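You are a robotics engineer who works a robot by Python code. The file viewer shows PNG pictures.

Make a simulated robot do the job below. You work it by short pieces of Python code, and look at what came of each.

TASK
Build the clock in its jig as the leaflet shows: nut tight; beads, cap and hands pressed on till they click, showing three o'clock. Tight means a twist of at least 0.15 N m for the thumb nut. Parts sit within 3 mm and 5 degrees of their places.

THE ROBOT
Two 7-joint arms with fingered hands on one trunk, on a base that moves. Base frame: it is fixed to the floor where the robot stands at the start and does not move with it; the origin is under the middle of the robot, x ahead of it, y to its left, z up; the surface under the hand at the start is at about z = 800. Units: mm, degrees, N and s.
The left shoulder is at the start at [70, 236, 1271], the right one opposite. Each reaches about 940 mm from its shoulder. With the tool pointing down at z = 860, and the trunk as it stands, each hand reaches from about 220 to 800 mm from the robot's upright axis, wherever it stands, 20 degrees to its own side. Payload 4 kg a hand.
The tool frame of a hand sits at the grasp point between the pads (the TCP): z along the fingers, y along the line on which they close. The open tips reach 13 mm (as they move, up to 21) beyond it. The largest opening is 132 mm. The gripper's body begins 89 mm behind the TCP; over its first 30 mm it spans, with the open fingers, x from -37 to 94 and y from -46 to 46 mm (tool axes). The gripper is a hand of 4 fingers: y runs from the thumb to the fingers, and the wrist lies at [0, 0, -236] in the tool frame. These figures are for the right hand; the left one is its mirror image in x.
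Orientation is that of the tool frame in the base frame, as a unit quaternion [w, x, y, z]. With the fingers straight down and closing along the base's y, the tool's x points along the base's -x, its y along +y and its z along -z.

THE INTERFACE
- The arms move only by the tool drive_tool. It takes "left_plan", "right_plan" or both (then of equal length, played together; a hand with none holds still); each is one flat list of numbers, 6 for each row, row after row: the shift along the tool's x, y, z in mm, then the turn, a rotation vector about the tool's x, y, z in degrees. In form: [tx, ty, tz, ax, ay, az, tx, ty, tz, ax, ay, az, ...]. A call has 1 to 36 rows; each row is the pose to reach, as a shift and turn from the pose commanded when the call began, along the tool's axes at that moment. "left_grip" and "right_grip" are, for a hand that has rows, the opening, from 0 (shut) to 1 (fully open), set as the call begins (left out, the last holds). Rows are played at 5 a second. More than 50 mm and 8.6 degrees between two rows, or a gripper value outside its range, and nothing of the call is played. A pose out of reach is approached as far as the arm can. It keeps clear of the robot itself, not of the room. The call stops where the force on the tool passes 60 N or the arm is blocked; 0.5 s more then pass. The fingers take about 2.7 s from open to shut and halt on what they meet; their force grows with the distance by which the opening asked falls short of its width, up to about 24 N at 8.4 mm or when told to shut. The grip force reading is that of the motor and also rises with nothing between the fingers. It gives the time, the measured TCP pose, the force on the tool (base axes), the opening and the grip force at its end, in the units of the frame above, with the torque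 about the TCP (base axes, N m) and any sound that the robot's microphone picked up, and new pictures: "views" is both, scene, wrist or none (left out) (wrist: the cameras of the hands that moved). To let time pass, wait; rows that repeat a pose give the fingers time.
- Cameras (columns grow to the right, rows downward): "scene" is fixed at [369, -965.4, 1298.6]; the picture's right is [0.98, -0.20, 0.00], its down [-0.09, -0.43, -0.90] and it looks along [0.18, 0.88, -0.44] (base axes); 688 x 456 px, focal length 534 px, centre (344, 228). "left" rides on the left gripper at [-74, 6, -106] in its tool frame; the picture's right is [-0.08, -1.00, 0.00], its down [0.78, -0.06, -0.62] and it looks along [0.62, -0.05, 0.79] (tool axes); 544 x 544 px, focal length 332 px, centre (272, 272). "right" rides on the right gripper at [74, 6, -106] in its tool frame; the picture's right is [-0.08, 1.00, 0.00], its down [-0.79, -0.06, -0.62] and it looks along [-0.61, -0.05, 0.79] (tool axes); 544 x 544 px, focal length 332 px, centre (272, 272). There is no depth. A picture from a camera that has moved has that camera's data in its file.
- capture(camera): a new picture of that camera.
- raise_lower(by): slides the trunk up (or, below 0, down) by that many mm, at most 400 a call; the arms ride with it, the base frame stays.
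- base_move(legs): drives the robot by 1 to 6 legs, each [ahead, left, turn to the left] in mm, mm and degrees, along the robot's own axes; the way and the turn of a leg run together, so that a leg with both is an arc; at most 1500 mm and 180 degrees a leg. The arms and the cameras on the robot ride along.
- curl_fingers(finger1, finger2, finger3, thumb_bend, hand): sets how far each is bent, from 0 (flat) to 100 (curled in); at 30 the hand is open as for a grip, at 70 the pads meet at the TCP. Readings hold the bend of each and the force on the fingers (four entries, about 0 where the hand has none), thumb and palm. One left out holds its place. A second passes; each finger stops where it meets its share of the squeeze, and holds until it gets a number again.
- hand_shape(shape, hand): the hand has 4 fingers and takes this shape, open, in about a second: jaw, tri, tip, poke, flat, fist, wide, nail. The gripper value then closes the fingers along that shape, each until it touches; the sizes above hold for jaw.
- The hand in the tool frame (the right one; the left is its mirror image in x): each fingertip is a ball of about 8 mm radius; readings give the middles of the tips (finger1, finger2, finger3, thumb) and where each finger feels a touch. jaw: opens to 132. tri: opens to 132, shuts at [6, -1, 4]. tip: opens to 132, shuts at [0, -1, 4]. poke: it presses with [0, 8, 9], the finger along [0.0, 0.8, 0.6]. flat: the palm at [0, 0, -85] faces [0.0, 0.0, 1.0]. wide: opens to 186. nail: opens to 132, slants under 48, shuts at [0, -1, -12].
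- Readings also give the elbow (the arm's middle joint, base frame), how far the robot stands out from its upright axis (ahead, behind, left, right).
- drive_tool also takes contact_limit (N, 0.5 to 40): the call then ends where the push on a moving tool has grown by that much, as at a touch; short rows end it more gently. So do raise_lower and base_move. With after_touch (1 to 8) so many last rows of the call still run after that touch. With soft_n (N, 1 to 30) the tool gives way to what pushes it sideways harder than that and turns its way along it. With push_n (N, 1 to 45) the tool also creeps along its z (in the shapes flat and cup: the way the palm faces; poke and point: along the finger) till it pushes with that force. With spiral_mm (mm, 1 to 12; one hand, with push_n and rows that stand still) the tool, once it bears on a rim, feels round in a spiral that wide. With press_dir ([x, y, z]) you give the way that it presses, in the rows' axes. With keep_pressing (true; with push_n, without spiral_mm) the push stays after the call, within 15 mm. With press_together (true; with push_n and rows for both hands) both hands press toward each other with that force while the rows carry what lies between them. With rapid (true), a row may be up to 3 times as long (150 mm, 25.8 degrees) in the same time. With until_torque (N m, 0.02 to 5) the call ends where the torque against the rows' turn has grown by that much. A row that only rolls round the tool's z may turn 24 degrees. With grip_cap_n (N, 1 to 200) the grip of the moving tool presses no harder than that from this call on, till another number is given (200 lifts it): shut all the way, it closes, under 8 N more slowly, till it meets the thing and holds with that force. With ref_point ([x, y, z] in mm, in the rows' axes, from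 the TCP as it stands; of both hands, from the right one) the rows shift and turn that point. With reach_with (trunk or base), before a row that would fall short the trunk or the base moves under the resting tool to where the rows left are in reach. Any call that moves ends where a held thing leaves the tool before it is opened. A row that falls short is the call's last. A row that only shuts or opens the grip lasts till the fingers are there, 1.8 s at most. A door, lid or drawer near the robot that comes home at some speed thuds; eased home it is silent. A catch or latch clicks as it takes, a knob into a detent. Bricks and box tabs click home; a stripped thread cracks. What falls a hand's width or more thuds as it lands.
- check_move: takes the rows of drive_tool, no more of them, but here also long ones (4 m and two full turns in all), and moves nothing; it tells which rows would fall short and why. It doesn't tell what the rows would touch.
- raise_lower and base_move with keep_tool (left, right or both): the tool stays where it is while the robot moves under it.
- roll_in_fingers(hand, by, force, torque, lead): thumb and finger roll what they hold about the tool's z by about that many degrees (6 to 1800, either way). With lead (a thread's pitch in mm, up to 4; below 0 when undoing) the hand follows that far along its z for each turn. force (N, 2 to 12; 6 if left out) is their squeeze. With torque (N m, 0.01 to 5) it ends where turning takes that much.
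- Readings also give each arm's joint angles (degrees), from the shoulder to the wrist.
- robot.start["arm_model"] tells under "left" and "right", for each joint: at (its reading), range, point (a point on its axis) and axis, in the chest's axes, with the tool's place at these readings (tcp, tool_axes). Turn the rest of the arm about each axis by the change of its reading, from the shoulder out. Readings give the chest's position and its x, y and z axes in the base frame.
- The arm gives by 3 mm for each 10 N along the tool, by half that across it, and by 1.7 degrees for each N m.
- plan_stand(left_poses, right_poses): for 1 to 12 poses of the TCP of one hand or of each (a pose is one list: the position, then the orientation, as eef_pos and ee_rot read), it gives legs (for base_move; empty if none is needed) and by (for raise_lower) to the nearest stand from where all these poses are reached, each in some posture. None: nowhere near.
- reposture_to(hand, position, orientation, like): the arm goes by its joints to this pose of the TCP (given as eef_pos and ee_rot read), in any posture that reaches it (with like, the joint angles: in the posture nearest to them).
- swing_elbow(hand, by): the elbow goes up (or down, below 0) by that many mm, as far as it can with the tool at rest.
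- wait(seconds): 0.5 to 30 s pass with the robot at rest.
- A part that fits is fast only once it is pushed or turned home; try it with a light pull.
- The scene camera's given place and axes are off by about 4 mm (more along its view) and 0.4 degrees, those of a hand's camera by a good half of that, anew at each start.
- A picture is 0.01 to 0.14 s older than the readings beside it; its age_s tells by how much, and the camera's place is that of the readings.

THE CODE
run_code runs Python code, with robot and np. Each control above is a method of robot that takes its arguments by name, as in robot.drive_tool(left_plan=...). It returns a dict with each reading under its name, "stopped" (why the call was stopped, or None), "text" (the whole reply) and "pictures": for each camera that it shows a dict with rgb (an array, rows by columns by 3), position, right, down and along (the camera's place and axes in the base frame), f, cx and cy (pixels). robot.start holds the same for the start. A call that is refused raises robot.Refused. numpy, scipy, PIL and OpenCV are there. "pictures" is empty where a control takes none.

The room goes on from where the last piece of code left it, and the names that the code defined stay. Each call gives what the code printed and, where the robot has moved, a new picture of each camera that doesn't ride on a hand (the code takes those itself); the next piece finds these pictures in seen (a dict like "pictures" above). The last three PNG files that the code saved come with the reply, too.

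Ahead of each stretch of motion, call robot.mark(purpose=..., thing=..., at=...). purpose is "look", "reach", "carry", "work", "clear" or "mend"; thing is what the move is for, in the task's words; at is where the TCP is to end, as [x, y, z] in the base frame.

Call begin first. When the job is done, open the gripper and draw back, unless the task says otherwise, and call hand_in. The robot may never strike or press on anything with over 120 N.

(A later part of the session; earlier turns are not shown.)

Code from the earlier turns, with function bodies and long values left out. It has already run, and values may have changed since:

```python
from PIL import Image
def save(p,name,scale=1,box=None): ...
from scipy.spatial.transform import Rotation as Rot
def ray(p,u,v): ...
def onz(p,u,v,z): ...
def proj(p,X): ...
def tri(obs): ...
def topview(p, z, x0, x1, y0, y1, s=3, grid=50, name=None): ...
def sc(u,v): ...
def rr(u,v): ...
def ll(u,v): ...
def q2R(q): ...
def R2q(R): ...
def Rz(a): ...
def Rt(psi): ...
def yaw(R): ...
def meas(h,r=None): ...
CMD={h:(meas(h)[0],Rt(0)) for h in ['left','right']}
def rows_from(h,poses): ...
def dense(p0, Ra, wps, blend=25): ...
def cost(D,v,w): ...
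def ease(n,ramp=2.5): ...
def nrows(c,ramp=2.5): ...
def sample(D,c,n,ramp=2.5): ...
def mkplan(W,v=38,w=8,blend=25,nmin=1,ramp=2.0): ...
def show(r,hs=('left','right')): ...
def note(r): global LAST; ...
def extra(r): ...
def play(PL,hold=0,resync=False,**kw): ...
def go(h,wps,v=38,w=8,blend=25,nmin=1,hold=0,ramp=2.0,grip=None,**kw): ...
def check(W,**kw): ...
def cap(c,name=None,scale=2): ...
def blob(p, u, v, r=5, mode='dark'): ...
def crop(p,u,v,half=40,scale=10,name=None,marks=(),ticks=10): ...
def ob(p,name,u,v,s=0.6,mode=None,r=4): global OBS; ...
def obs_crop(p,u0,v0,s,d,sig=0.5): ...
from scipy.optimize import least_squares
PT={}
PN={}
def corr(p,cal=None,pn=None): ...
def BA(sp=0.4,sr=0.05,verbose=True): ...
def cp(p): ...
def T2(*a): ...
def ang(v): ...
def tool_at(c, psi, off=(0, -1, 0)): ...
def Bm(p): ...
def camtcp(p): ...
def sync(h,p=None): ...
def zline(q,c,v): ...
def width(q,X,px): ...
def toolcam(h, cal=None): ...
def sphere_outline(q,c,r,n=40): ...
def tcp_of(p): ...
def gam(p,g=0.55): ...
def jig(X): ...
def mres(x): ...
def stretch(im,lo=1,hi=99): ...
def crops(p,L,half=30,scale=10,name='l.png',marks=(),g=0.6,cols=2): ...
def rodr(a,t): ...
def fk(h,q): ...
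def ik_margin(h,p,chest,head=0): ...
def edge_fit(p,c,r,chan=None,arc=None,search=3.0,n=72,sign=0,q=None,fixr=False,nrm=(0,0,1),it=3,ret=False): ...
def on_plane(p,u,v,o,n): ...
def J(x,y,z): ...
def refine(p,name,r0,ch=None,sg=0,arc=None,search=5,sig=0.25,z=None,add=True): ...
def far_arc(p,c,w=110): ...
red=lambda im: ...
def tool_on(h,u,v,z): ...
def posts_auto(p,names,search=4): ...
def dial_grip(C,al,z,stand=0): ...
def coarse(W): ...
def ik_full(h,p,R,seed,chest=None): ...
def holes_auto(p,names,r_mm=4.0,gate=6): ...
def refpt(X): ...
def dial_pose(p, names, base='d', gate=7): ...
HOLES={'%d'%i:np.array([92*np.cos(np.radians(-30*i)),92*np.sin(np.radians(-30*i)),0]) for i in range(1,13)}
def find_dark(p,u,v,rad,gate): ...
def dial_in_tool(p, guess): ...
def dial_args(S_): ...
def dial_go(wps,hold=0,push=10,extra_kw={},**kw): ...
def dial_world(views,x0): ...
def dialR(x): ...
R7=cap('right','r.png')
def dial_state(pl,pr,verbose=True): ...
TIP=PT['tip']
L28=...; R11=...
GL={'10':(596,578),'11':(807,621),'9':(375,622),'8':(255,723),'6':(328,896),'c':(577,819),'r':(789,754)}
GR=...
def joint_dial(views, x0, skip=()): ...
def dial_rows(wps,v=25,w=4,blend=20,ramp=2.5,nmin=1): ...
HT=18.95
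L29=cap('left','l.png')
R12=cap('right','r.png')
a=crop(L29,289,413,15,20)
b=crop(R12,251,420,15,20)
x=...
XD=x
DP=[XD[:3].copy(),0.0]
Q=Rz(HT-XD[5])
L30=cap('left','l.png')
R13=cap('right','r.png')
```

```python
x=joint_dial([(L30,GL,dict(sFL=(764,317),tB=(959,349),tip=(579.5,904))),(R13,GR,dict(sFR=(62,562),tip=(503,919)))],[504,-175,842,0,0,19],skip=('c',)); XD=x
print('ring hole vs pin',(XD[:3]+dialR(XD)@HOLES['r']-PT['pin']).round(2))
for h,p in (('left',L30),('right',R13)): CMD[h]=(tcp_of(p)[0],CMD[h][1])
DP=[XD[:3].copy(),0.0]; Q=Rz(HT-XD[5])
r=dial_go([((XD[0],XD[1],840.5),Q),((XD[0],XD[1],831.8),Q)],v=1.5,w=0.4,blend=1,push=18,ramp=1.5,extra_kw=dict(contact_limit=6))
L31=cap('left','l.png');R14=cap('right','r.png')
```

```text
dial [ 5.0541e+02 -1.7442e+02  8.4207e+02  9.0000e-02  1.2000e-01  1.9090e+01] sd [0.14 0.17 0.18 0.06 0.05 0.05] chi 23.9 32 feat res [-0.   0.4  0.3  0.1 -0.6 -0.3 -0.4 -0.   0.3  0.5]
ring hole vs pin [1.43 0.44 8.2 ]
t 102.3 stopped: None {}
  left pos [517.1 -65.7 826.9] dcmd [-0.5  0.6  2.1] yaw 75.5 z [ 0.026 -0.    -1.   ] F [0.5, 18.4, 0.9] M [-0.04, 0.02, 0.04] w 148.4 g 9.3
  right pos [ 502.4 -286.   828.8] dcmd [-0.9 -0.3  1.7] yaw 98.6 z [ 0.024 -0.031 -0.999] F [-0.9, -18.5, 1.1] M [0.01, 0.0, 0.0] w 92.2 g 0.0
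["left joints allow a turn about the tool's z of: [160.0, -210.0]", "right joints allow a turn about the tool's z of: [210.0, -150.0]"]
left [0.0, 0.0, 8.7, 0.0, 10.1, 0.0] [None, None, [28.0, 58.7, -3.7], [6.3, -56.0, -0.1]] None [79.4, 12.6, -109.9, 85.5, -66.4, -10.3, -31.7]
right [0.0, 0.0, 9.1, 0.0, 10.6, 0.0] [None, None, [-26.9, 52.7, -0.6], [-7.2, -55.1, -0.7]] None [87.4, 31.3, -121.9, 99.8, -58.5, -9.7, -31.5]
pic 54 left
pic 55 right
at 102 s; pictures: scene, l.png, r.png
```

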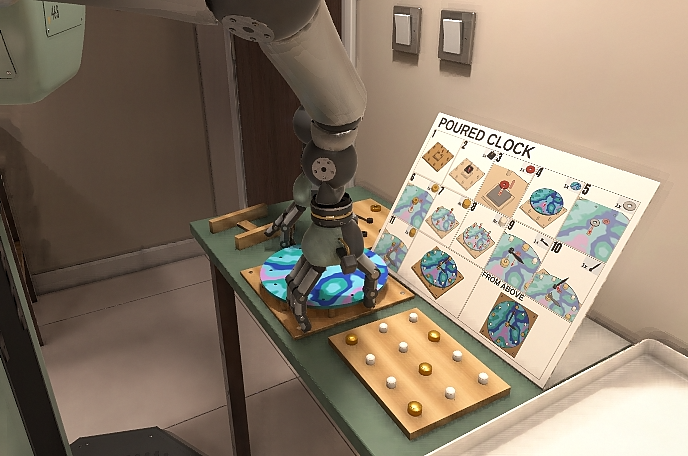

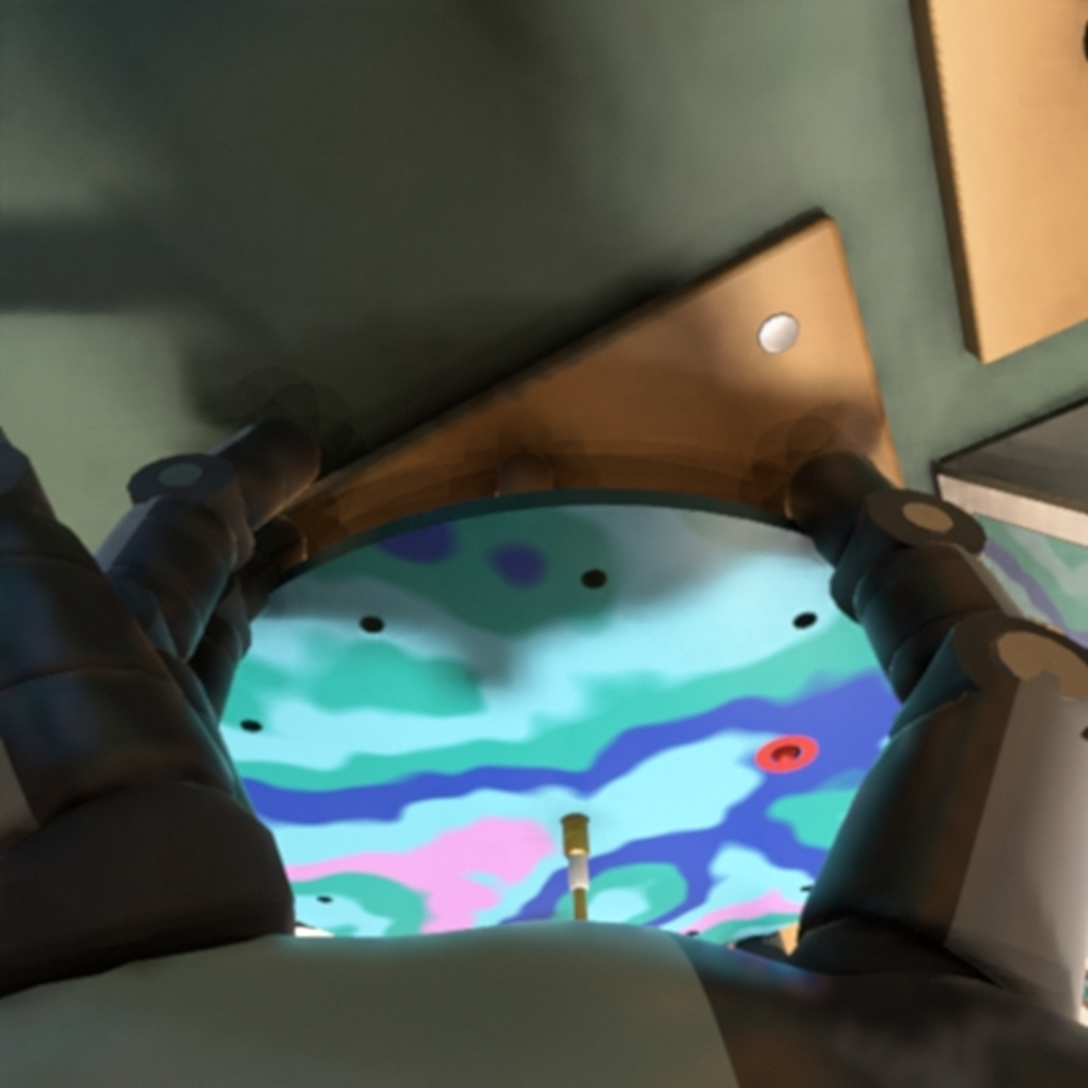

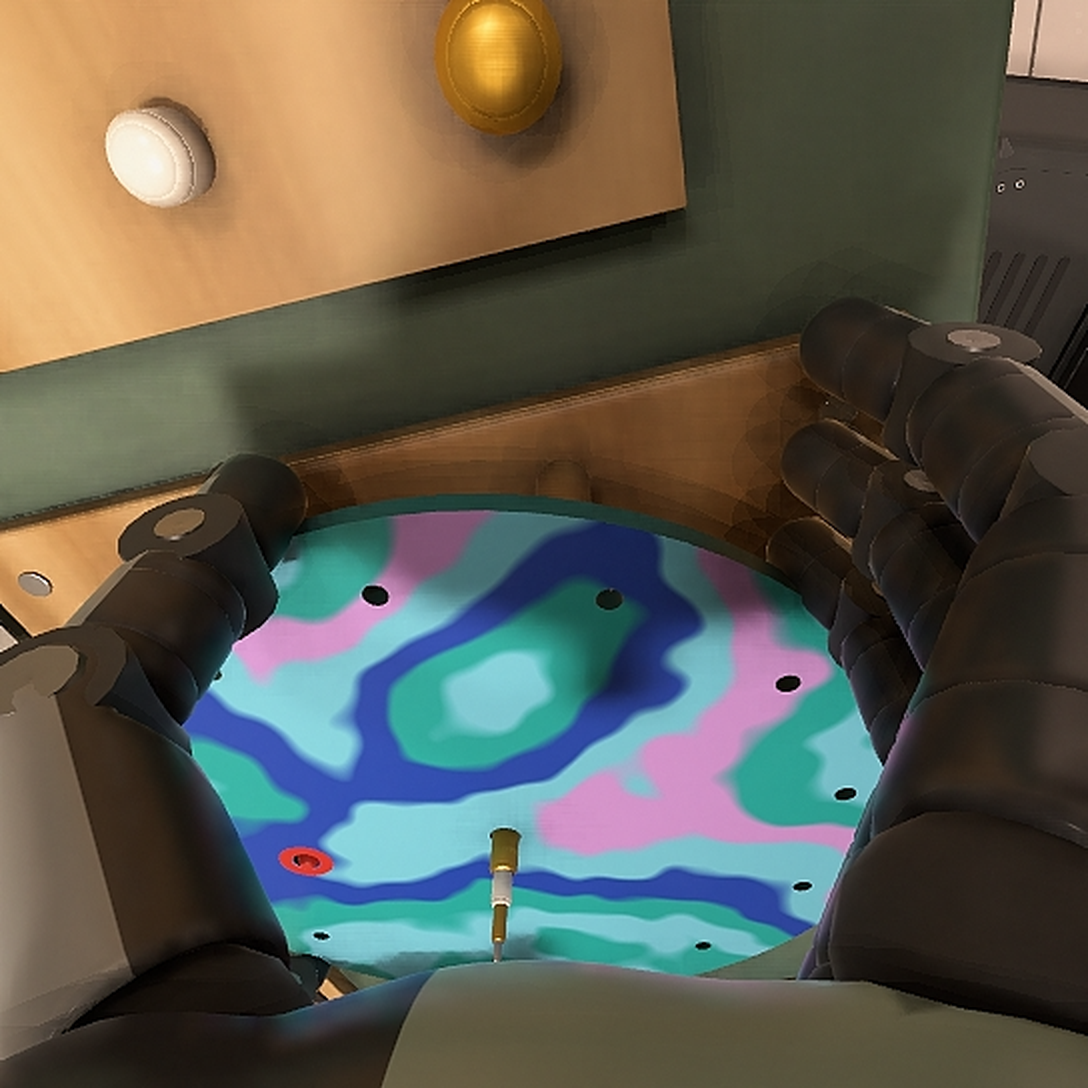

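```python
x=joint_dial([(L31,GL,dict(sFL=(778,332),tB=(984,364))),(R14,GR,dict(sFR=(35,584)))],[504,-175,833,0,0,19],skip=('c','r')); XD=x
for h,p in (('left',L31),('right',R14)): CMD[h]=(tcp_of(p)[0],CMD[h][1])
ax=CMD['left'][0]-CMD['right'][0]; ax[2]=0; ax/=np.linalg.norm(ax)
robot.mark(purpose='clear',thing='dial',at=[500,-300,880])
pl,pr=CMD['left'][0],CMD['right'][0]
W={'left':[(pl+ax*11,None),(pl+ax*13+[0,0,30],None)],'right':[(pr-ax*11,None),(pr-ax*13+[0,0,30],None)]}
r=play(mkplan(W,v=6,blend=3))
robot.mark(purpose='reach',thing='metal washer',at=[662,0,806])
W={'left':[(J(70,135,895),90),(J(175,135,900),108.8)],'right':[((510,-320,925),75),((560,-395,935),40)]}
check(W,v=30)
r=play(mkplan(W,v=30,blend=30)); print(r['left_joint angles'],r['right_joint angles'])
r=note(robot.hand_shape(shape='nail',hand='left'))
L32=cap('left','l.png');R15=cap('right','r.png')
```

```text
dial [ 5.0487e+02 -1.7465e+02  8.3319e+02  2.0000e-02  1.3000e-01  1.9060e+01] sd [0.2  0.2  0.28 0.06 0.06 0.05] chi 21.4 24 feat res [ 0.1  0.4 -0.1  0.6  0.5  0.4]
t 104.2 stopped: stopped in row 8 (left hand): the held thing left the tool; the commanded pose is now the measured one {}
  left pos [516.3 -62.6 844.8] dcmd [0. 0. 0.] yaw 75.0 z [ 0.028 -0.017 -0.999] F [-0.9, 1.5, -1.0] M [0.01, -0.04, -0.06] w 146.9 g 0.3
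  right pos [ 501.6 -289.3  848.7] dcmd [0. 0. 0.] yaw 99.0 z [ 0.024 -0.015 -1.   ] F [0.6, -0.7, -0.6] M [-0.02, -0.01, 0.02] w 89.9 g 0.1
   ["left joints allow a turn about the tool's z of: [160.0, -210.0]", "right joints allow a turn about the tool's z of: [210.0, -150.0]", 'stopped in row 8 (left hand): the held thing left the tool; the commanded pose is now the measured one']
10 rows: every row is in reach
left fingertips at the last pose, as now bent (base frame): [[520.0, -1.0, 914.0], [575.0, -7.0, 897.0], [582.0, -29.0, 896.0], [679.0, 28.0, 899.0]]
right fingertips at the last pose, as now bent (base frame): [[509.0, -367.0, 930.0], [527.0, -352.0, 930.0], [545.0, -339.0, 930.0], [597.0, -436.0, 933.0]]
t 107.3 stopped: None {}
  left pos [625.8   9.5 902. ] dcmd [-0.3  0.1  2. ] yaw 108.6 z [ 0.003 -0.002 -1.   ] F [0.8, -1.1, -0.7] M [0.0, -0.01, 0.0] w 146.8 g 0.1
  right pos [ 562.2 -394.6  935.5] dcmd [2.2 0.4 0.5] yaw 40.2 z [-0.004 -0.006 -1.   ] F [0.0, -0.3, 0.7] M [0.0, -0.02, -0.05] w 91.7 g 0.2
   ["left joints allow a turn about the tool's z of: [170.0, -190.0]", "right joints allow a turn about the tool's z of: [160.0, -190.0]"]
[86.3, 16.4, -106.0, 69.3, -72.4, 2.4, -17.6] [94.7, 46.2, -111.7, 94.7, -71.6, 1.5, 7.8]
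pic 56 left
pic 57 right
at 108 s; pictures: scene, l.png, r.png
```

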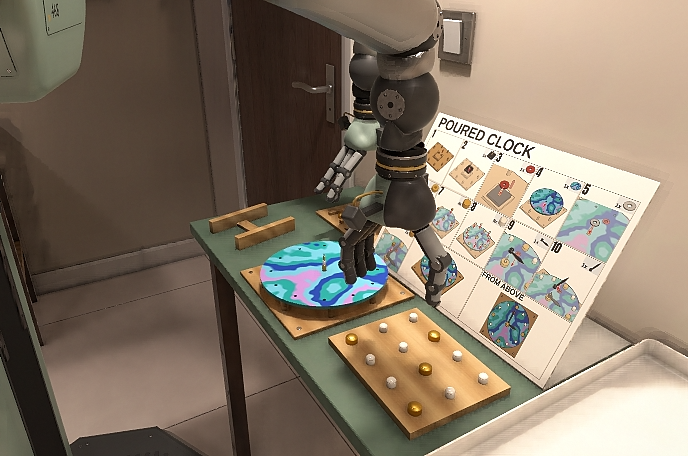

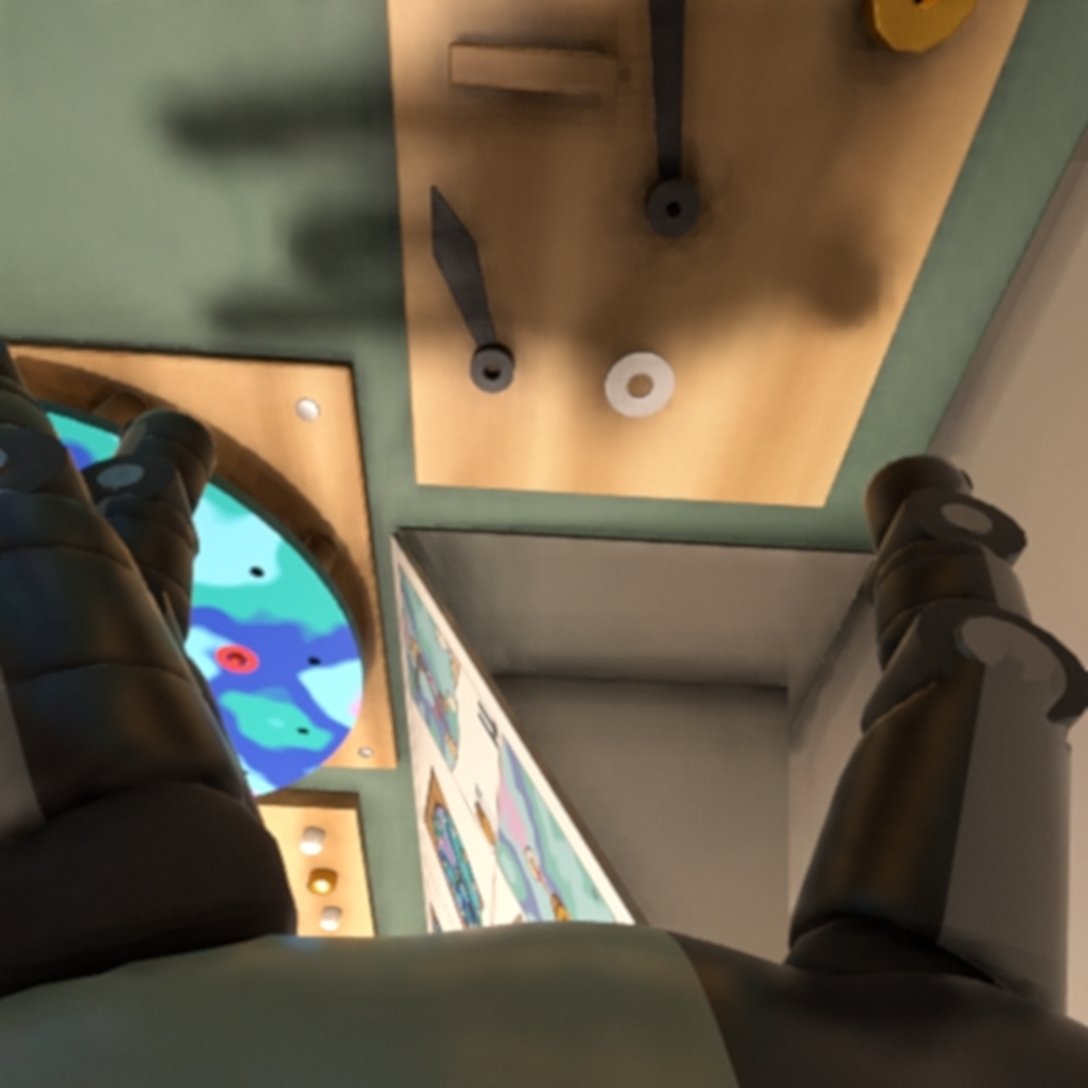

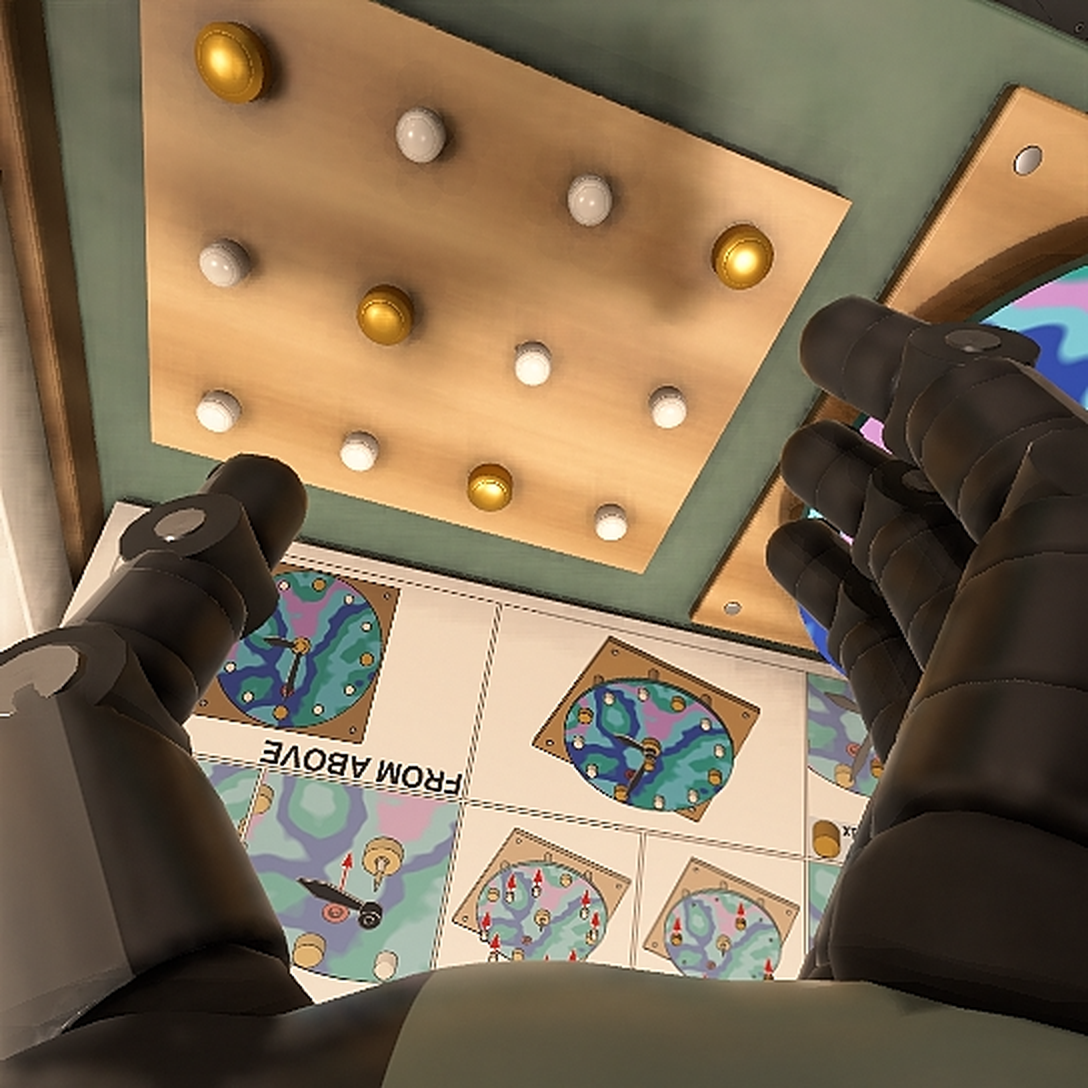

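```python
obs_crop(L32,0,0,2,dict(sFL=(307,409),hh=(492,372),mh=(674,209),tB=(417,483),tD=(826,506),ht=(434,185),sFR=(365,752)),0.5)
refine(L32,'wash',11,lambda im:im[...,2]-im[...,0],-1,search=5)
obs_crop(R15,0,0,2,dict(sNR=(1028,160),sFR=(732,608)),0.5)
BA(sp=0.6,sr=0.06,verbose=False)
q=cp(L32)
for n,(u,v) in {'11':(257,572),'12':(314,661),'1':(302,731)}.items():
    uv=find_dark(L32,u/2,v/2,5,2); print(n,onz(q,*uv,833).round(1),(XD[:3]+dialR(XD)@HOLES[n]).round(1))
tc=toolcam('left')
for nm,(u,v,xx) in dict(f2DIP39=(257,496,-10),thDIP39=(855,517,-11),thPIP39=(1043,660,-13),f2DIP22=(320,489,-10),thDIP22=(815,516,-11),thPIP22=(1015,652,-13)).items():
    print(nm,on_plane(tc,u/2,v/2,(xx,0,0),np.array([1.,0,0])).round(1))
print('DIP housing', [on_plane(tc,u/2,v/2,(-10,0,0),np.array([1.,0,0])).round(1) for u,v in [(270,497),(371,490),(325,467),(315,521)]])
print(PT['wash'],jig(PT['wash']),jig(PT['hh']),PT['nut'],PT['mh'])
```

```text
wash 56 [6.6126e+02 1.8000e-01 8.0884e+02] r 11.49 e 0.13
left [-1.52  2.33  0.16 -0.42 -0.1   0.07] sd [0.28 0.34 0.38 0.05 0.06 0.05]
right [ 0.28  2.36  2.7  -0.08  0.11 -0.09] sd [0.46 0.47 0.48 0.06 0.07 0.06]
scene [ 4.77 -0.54  0.27  0.26  0.1  -0.02] sd [1.85 2.02 1.9  0.11 0.1  0.1 ]
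cost 264.3 n 486
big [(27, 'sFL', array([1.5, 0.3])), (29, 'tB', array([-1.4,  0.4])), (41, 'wNL', array([-2.4, -0. ]))]
11 [ 563.9 -105.4  833. ] [ 565.2 -105.2  833.1]
12 [ 591.2 -144.5  833. ] [ 591.8 -144.6  833. ]
1 [ 595.4 -192.   833. ] [ 595.2 -192.1  833. ]
f2DIP39 [-10.   47.  -21.7]
thDIP39 [-11.  -48.8 -18.7]
thPIP39 [-13.  -60.3 -50.7]
f2DIP22 [-10.   38.2 -18.8]
thDIP22 [-11.  -42.  -19.1]
thPIP22 [-13.  -57.3 -49.5]
DIP housing [array([-10. ,  45. , -21.8]), array([-10. ,  30.2, -18.2]), array([-10. ,  39. , -12.3]), array([-10. ,  36.7, -27.2])]
[6.61967384e+02 1.35816262e-01 8.08785083e+02] [206.02 114.66 808.79] [158.63 118.72 815.51] [673.75090675 112.91890035 815.51497971] [644.22766383  50.4067218  815.58514798]
at 108 s; pictures: none, as the robot has not moved
```

```python
CMD['left']=(tcp_of(L32)[0],Rt(108.8))
PSI=126
r=go('left',[(tool_at((*PT['wash'][:2],850),PSI,(0,-0.6,0)),PSI),(tool_at((*PT['wash'][:2],822),PSI,(0,-0.6,0)),PSI)],v=14,blend=20,grip=32/132,hold=2)
print(r['left_fingertips'])
L33=cap('left','l.png')
def offset_of(p,X,off):
    t,R=tcp_of(p); d=np.array(X)-(t+R@np.array(off)); return t,R,d
c,rr_=refine(L33,'wash',11.2,lambda im:im[...,2]-im[...,0],-1,search=7,add=False)
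t,R=tcp_of(L33); print(t,R.T@(c-t))
```

```text
t 111.4 stopped: None {}
  left pos [6.607e+02 4.000e-01 8.217e+02] dcmd [-0.8  0.6 -0.3] yaw 125.7 z [ 0.002 -0.001 -1.   ] F [0.0, -0.5, 0.1] M [0.0, 0.0, -0.03] w 33.8 g 0.1
   ["left joints allow a turn about the tool's z of: [180.0, -210.0]"]
[[-23.6, 103.8, -12.4], [-0.6, 23.7, -11.1], [23.1, 103.4, -12.8], [0.0, -25.7, -13.2]]
pic 58 left
wash 58 [ 6.6139e+02 -3.7000e-01  8.0879e+02] r 11.77 e 0.09
[ 6.60414846e+02 -6.98335881e-01  8.21853639e+02] [ 0.27823525 -0.97732645 13.06976236]
at 111 s; pictures: scene, l.png
```

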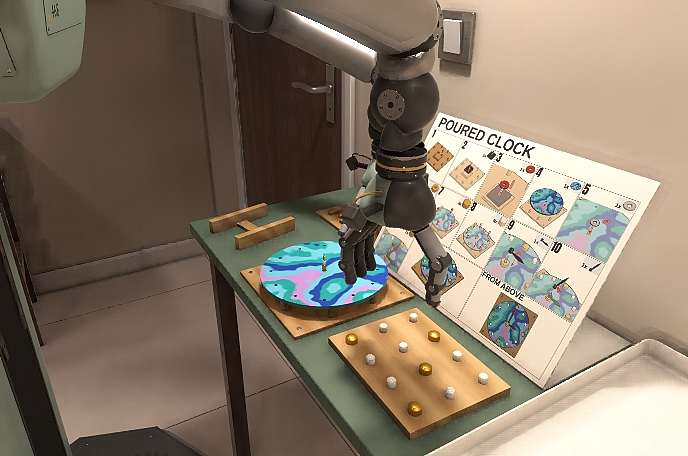

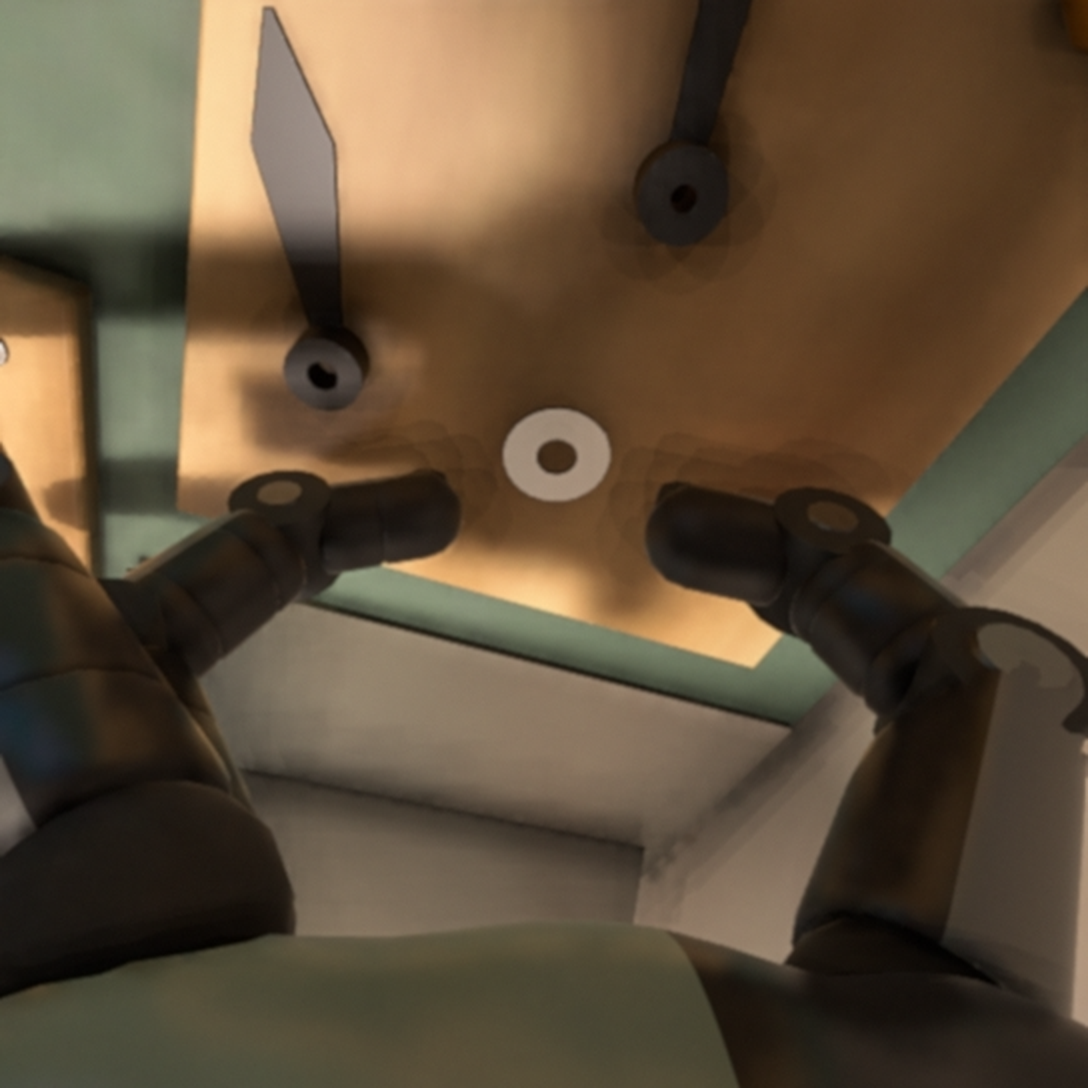

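```python
def tips(r,h): print('  tips',r[h+'_fingertips'],'forces',r[h+'_finger forces'],'touch',r.get(h+'_touch'),'mean',r.get(h+'_mean force'))
CMD['left']=(t,CMD['left'][1]); g=tool_at((c[0],c[1],808),PSI,(0,-0.9,0))
go('left',[(g,None)],v=7)
r=go('left',[(g,None)],hold=5,push_n=3,resync=True); tips(r,'left')
g=CMD['left'][0]
r=go('left',[(g,None)],hold=7,push_n=3,grip=0.0,grip_cap_n=5,resync=True); tips(r,'left')
L34=cap('left','r.png')
if r['left_grip_width']>8:
    robot.mark(purpose='carry',thing='metal washer',at=[505,-175,832])
    g=CMD['left'][0]
    r=play({'left':[(g+[0,0,z],CMD['left'][1]) for z in (5,13,21,29)]}); tips(r,'left')
    L35=cap('left','l.png')
```

```text
t 112.4 stopped: None {}
  left pos [ 6.615e+02 -2.000e-01  8.083e+02] dcmd [0.8 0.7 0.3] yaw 125.7 z [ 0.002 -0.001 -1.   ] F [0.2, -0.7, 0.2] M [0.04, 0.0, -0.02] w 33.8 g 0.1
   ["left joints allow a turn about the tool's z of: [180.0, -360.0]"]
t 114.0 stopped: None {}
  left pos [662.2  -0.  805.3] dcmd [0. 0. 0.] yaw 125.7 z [ 0.004 -0.002 -1.   ] F [-0.7, 0.4, 3.5] M [-0.04, 0.04, 0.0] w 33.8 g 0.1
   ["left joints allow a turn about the tool's z of: [180.0, -350.0]"]
  tips [[-23.6, 103.8, -12.4], [-0.6, 23.7, -11.1], [23.1, 103.4, -12.8], [0.0, -25.7, -13.2]] forces [0.1, 2.3, 0.0, 0.0, 1.1, 0.0] touch [None, [-0.6, 19.3, -2.8], None, [-0.1, -25.8, -3.1]] mean [-0.1, 0.12, 1.26]
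t 116.1 stopped: None {}
  left pos [6.604e+02 2.000e-01 8.055e+02] dcmd [0. 0. 0.] yaw 125.7 z [-0.005 -0.004 -1.   ] F [-0.5, -2.4, 3.9] M [-0.19, 0.32, 0.03] w 12.3 g 4.9
   ["left joints allow a turn about the tool's z of: [180.0, -360.0]"]
  tips [[-23.3, 98.5, -8.1], [-0.4, 13.2, -9.7], [22.5, 93.0, -4.7], [0.4, -18.8, -12.1]] forces [3.2, 4.2, 0.7, 0.0, 4.2, 0.1] touch [[-23.7, 97.8, -1.5], [0.5, 7.7, -2.4], [19.2, 101.3, -1.7], [-0.9, -12.6, -3.6]] mean [0.02, -0.16, 3.36]
pic 59 left
t 117.4 stopped: None {}
  left pos [662.3   2.1 833.7] dcmd [ 1.9  1.9 -0.8] yaw 125.7 z [ 0.002 -0.001 -1.   ] F [0.4, -0.2, 0.6] M [0.02, -0.01, 0.02] w 12.6 g 5.2
   ["left joints allow a turn about the tool's z of: [180.0, -210.0]"]
  tips [[-23.6, 81.7, 2.5], [0.2, 13.2, -10.7], [23.1, 91.5, -2.9], [0.4, -18.8, -12.1]] forces [0.1, 5.0, 0.0, 0.1, 5.0, 0.1] touch [None, [0.1, 6.8, -3.4], None, [-0.9, -12.6, -3.5]] mean None
pic 60 left
at 117 s; pictures: scene, r.png, l.png
```

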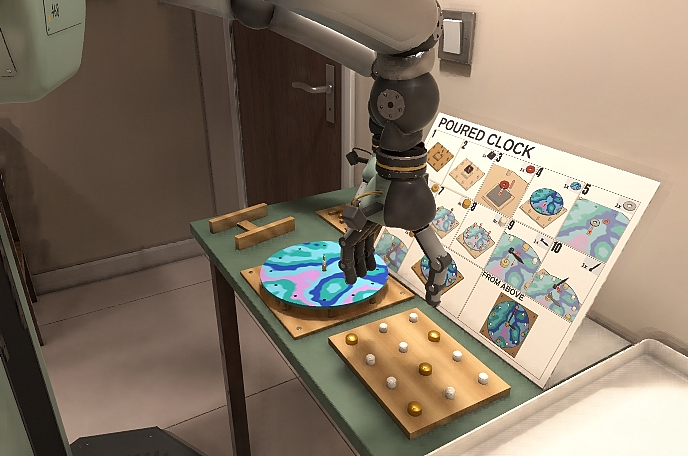

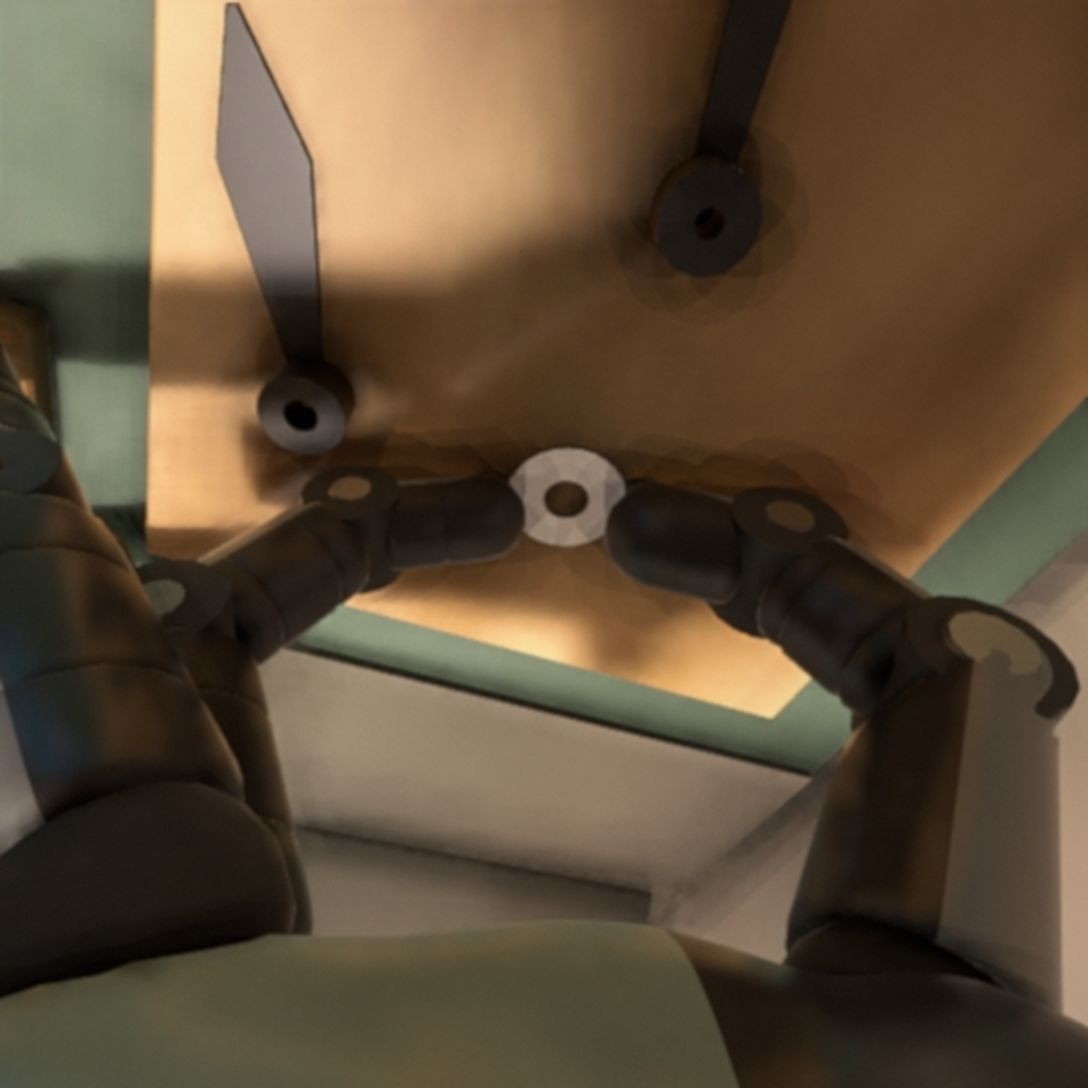

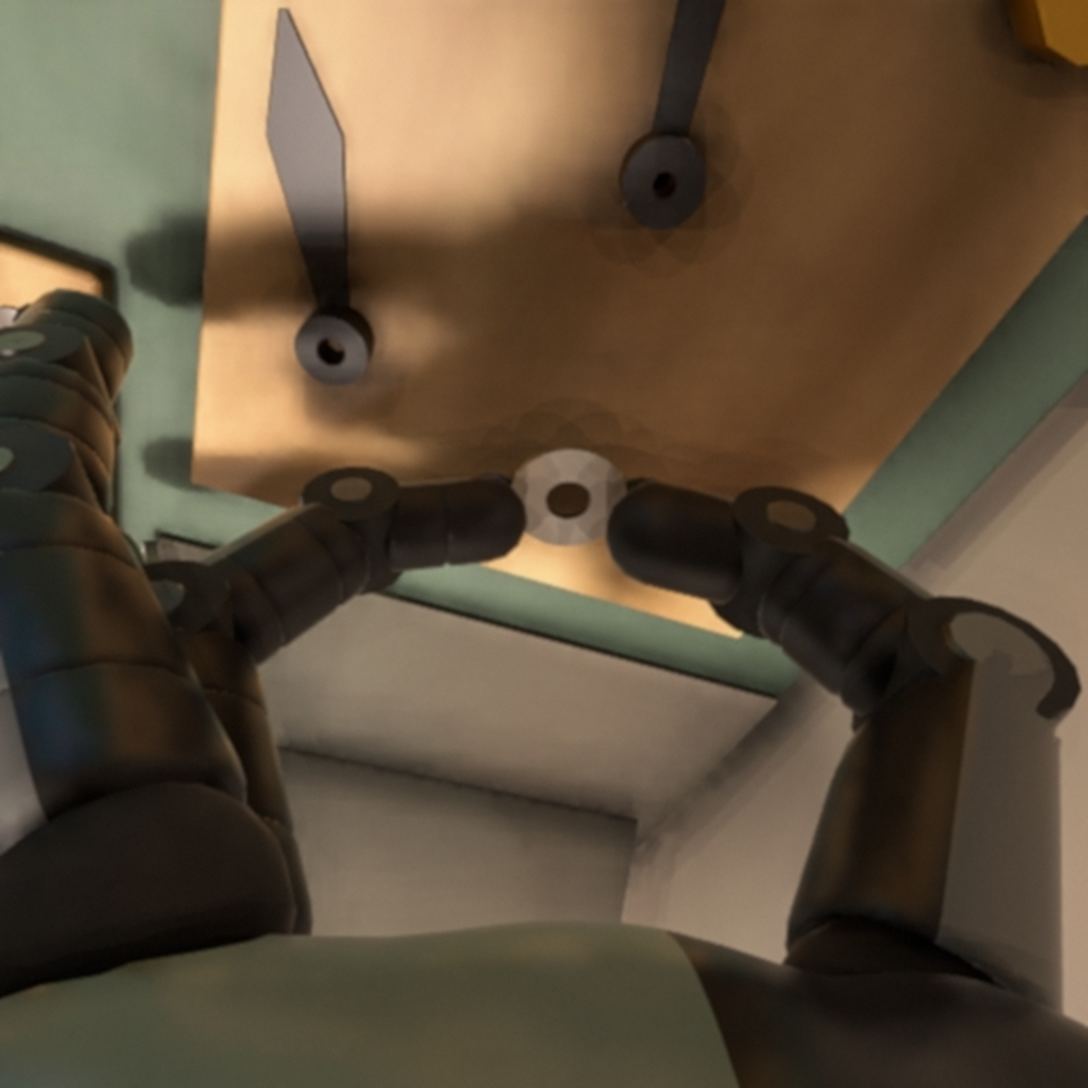

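```python
ob(L34,'hh',300/2,416/2,0.5); ob(L34,'mh',709/2,223/2,0.5); ob(L34,'ht',232/2,3/2,1.0); ob(L34,'tD',773/2,718/2,0.6)
ob(L33,'hh',322/2,375/2,0.5); ob(L33,'mh',683/2,198/2,0.5); ob(L33,'tD',754/2,668/2,0.6); refine(L33,'wash',11.2,lambda im:im[...,2]-im[...,0],-1,search=7)
BA(sp=0.6,sr=0.06,verbose=False)
t34,R34=tcp_of(L34); zt=t34[2]-PT['wash'][2]; print('z',zt)
tc=toolcam('left')
def hole_tool(p,z,r0,guess,ch,sg): 
    c,rr_,e=edge_fit(p,tool_on(p['cam'],guess[0]/2,guess[1]/2,z),r0,ch,sign=sg,search=3,q=toolcam(p['cam'])); print('hole',c.round(2),round(rr_,2),round(e,2)); return c
hole_tool(L34,zt,4.3,(566,497),lambda im:im[...,2],1)
hole=hole_tool(L35,zt-0.3,4.3,(568,499),lambda im:im[...,2],1)
def Rx(a): return Rot.from_euler('x',a,degrees=True).as_matrix()
def Ry(a): return Rot.from_euler('y',a,degrees=True).as_matrix()
RW=Rt(PSI)@Rx(-9); TIP=np.array([504.8,-174.6,865.0])
g=tool_at((TIP[0],TIP[1],872),RW,hole); p0=CMD['left'][0]
W={'left':[(J(190,135,875),PSI),(J(70,100,900),Rt(PSI)@Rx(-4)),(g+[0,0,22],RW),(g,RW)]}
check(W,v=28)
r=play(mkplan(W,v=28,blend=30)); tips(r,'left'); print(r['left_joint angles'])
L36=cap('left','l.png')
```

```text
wash 58 [ 6.6139e+02 -3.7000e-01  8.0879e+02] r 11.77 e 0.09
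left [-1.55  2.43  0.13 -0.42 -0.09  0.06] sd [0.27 0.33 0.36 0.05 0.05 0.05]
right [ 0.27  2.45  2.66 -0.08  0.12 -0.11] sd [0.46 0.47 0.47 0.06 0.06 0.06]
scene [ 4.92 -0.65  0.34  0.26  0.09 -0.03] sd [1.85 2.02 1.89 0.11 0.1  0.1 ]
cost 277.6 n 502
big [(27, 'sFL', array([1.5, 0.3])), (29, 'tB', array([-1.4,  0.4])), (41, 'wNL', array([-2.4, -0. ]))]
z -3.3613243641125337
hole [-0.15 -2.58 -3.36] 4.14 0.04
hole [-0.14 -2.94 -3.66] 4.11 0.04
14 rows: every row is in reach
left fingertips at the last pose, as now bent (base frame): [[423.0, -204.0, 878.0], [493.0, -182.0, 880.0], [443.0, -246.0, 884.0], [519.0, -164.0, 876.0]]
t 120.6 stopped: None {}
  left pos [ 502.  -175.4  868. ] dcmd [-0.1  1.4 -0.8] yaw 125.8 z [-0.127 -0.094 -0.987] F [0.0, 1.2, 0.1] M [0.02, 0.01, 0.0] w 12.0 g 5.1
   ["left joints allow a turn about the tool's z of: [220.0, -160.0]"]
  tips [[-23.6, 81.7, 2.5], [0.2, 13.2, -10.7], [23.1, 91.5, -2.9], [0.4, -18.8, -12.1]] forces [0.1, 3.7, 0.0, 0.0, 3.7, 0.0] touch [None, [-1.3, 7.6, -3.1], None, [-0.9, -12.6, -2.4]] mean None
[81.9, -0.5, -107.0, 73.3, -68.1, 5.2, 20.4]
pic 61 left
at 121 s; pictures: scene, l.png
```

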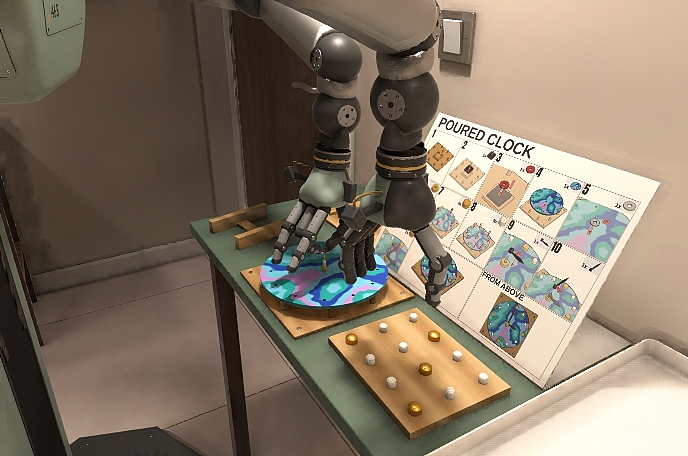

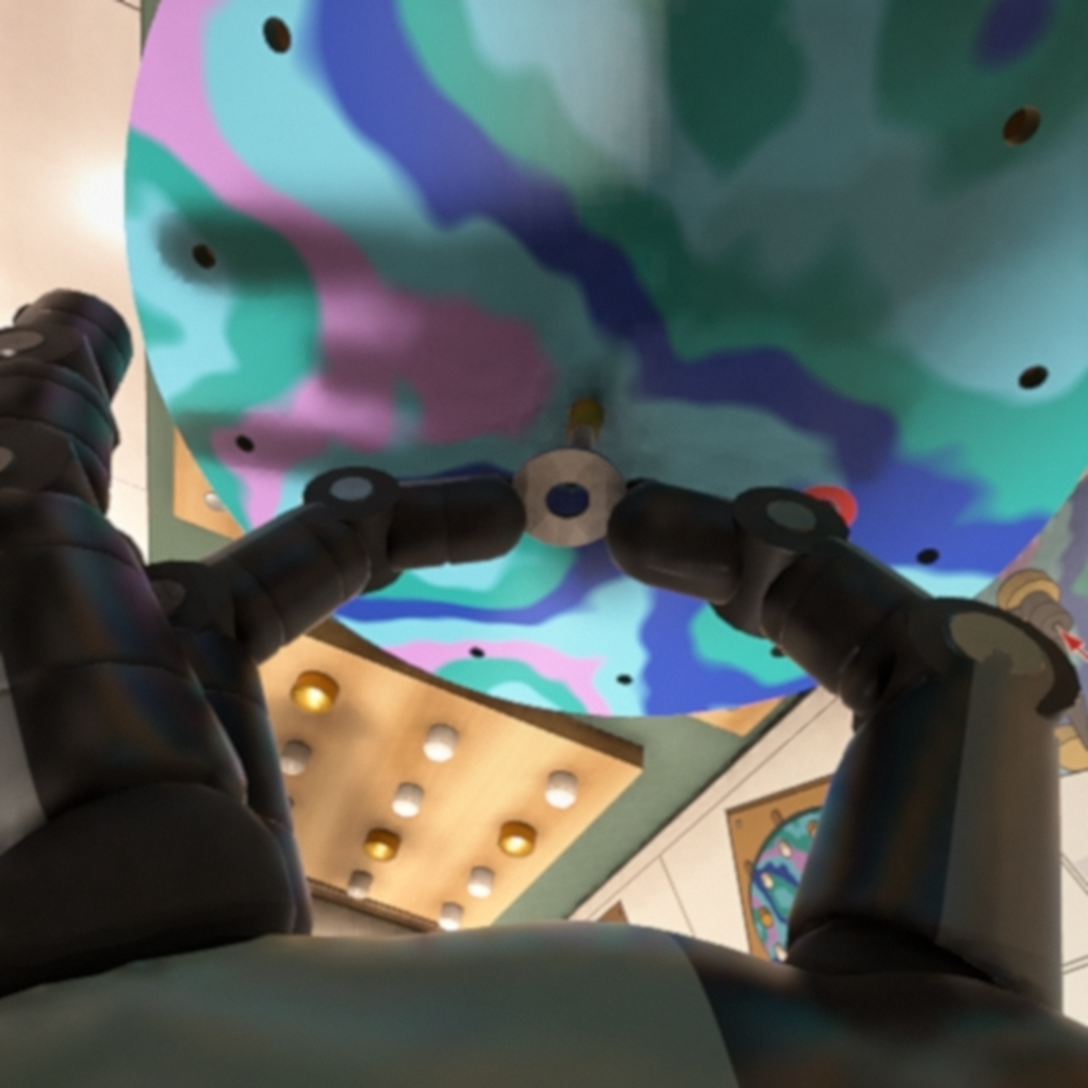

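```python
XD=np.array([504.87,-174.65,833.2,0,0,19.06])
def dial_pt(n,dz=0): return XD[:3]+dialR(XD)@HOLES[str(n)]+[0,0,dz]
def hole_px(p,n,q=None,gate=5):
    q=q or cp(p); X=dial_pt(n); u,v=proj(q,X); d=(X-q['position'])@q['along']
    u,v=find_dark(p,u,v,max(3.5,3.6*332/d),gate)
    c=onz(q,u,v,X[2]); c2,rr_,e=edge_fit(p,c,2.2,None,search=2.5,q=q,n=36)
    if e<0.12 and 1.6<rr_<2.8 and np.linalg.norm(c2-c)<0.8: return proj(q,c2),rr_
    return np.array([u,v]),None
def locate(p,names,extra_=None,gate=5,verbose=True):
    PN[p['id']]=np.zeros(6); q=cp(p); X=[];U=[];W_=[];rs=[]
    for n in names:
        uv,rr_=hole_px(p,n,q,gate); X.append(dial_pt(n));U.append(uv);W_.append(0.2 if rr_ else 0.5);rs.append(None if rr_ is None else round(float(rr_),2))
    for n,(u,v) in (extra_ or {}).items(): X.append(PT[n]);U.append([u/2,v/2]);W_.append(0.7)
    X,U,W_=np.array(X),np.array(U),np.array(W_)
    f=lambda x:np.r_[((proj(corr(p,None,x),X)-U)/W_[:,None]).ravel(),x/np.array([.8,.8,.7,.08,.08,.1])]
    so=least_squares(f,np.zeros(6),loss='soft_l1',f_scale=1.5); PN[p['id']]=so.x
    if verbose: print('locate',p['id'],so.x.round(2),'res',{str(n):(e*w).round(1).tolist() for n,e,w in zip(list(names)+list(extra_ or {}),so.fun[:-6].reshape(-1,2),W_)},'r',rs)
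    return tcp_of(p)
t,R=locate(L36,[7,6,5,3,2,12,11,10])
def ringmarks(q,c,r,n=16): return [tuple(x) for x in proj(q,[[c[0]+r*np.cos(a),c[1]+r*np.sin(a),c[2]] for a in np.linspace(0,6.283,n,endpoint=False)])]
def shaftmarks(q,c): return [m for z,rr_ in [(833.2,3.8),(842.7,3.8),(842.7,2.5),(851.8,2.5),(860.5,1.5),(865,0.3)] for m in ringmarks(q,[c[0],c[1],z],rr_)]
crops(L36,[(288,228)],45,12,'l.png',marks=shaftmarks(cp(L36),XD),cols=1,g=0.6)
hole=hole_tool(L36,zt-0.3,4.3,(568,499),None,0)
print('hole world',(t+R@hole).round(2))
q=cp(R7); X=np.array([504.5,-174.6,842.7]); print('bush dia',width(q,X,21.7), width(q,X+[0,0,9],15.6), width(q,X+[0,0,18],10.2))
```

```text
locate 61 [ 1.49 -0.01 -0.82  0.03 -0.38  0.76] res {'7': [0.1, -0.1], '6': [-0.0, -0.1], '5': [-0.1, 0.1], '3': [0.1, 0.1], '2': [-0.0, -0.0], '12': [-0.1, -0.1], '11': [-0.1, 0.0], '10': [0.1, 0.1]} r [2.53, 2.44, 2.3, 2.07, 2.12, 2.35, 2.43, 2.57]
hole [-0.15 -2.84 -3.66] 4.14 0.04
hole world [ 504.29 -173.55  871.01]
bush dia 7.814317097722788 5.284250580063964 3.2370846927598538
at 121 s; pictures: l.png
```

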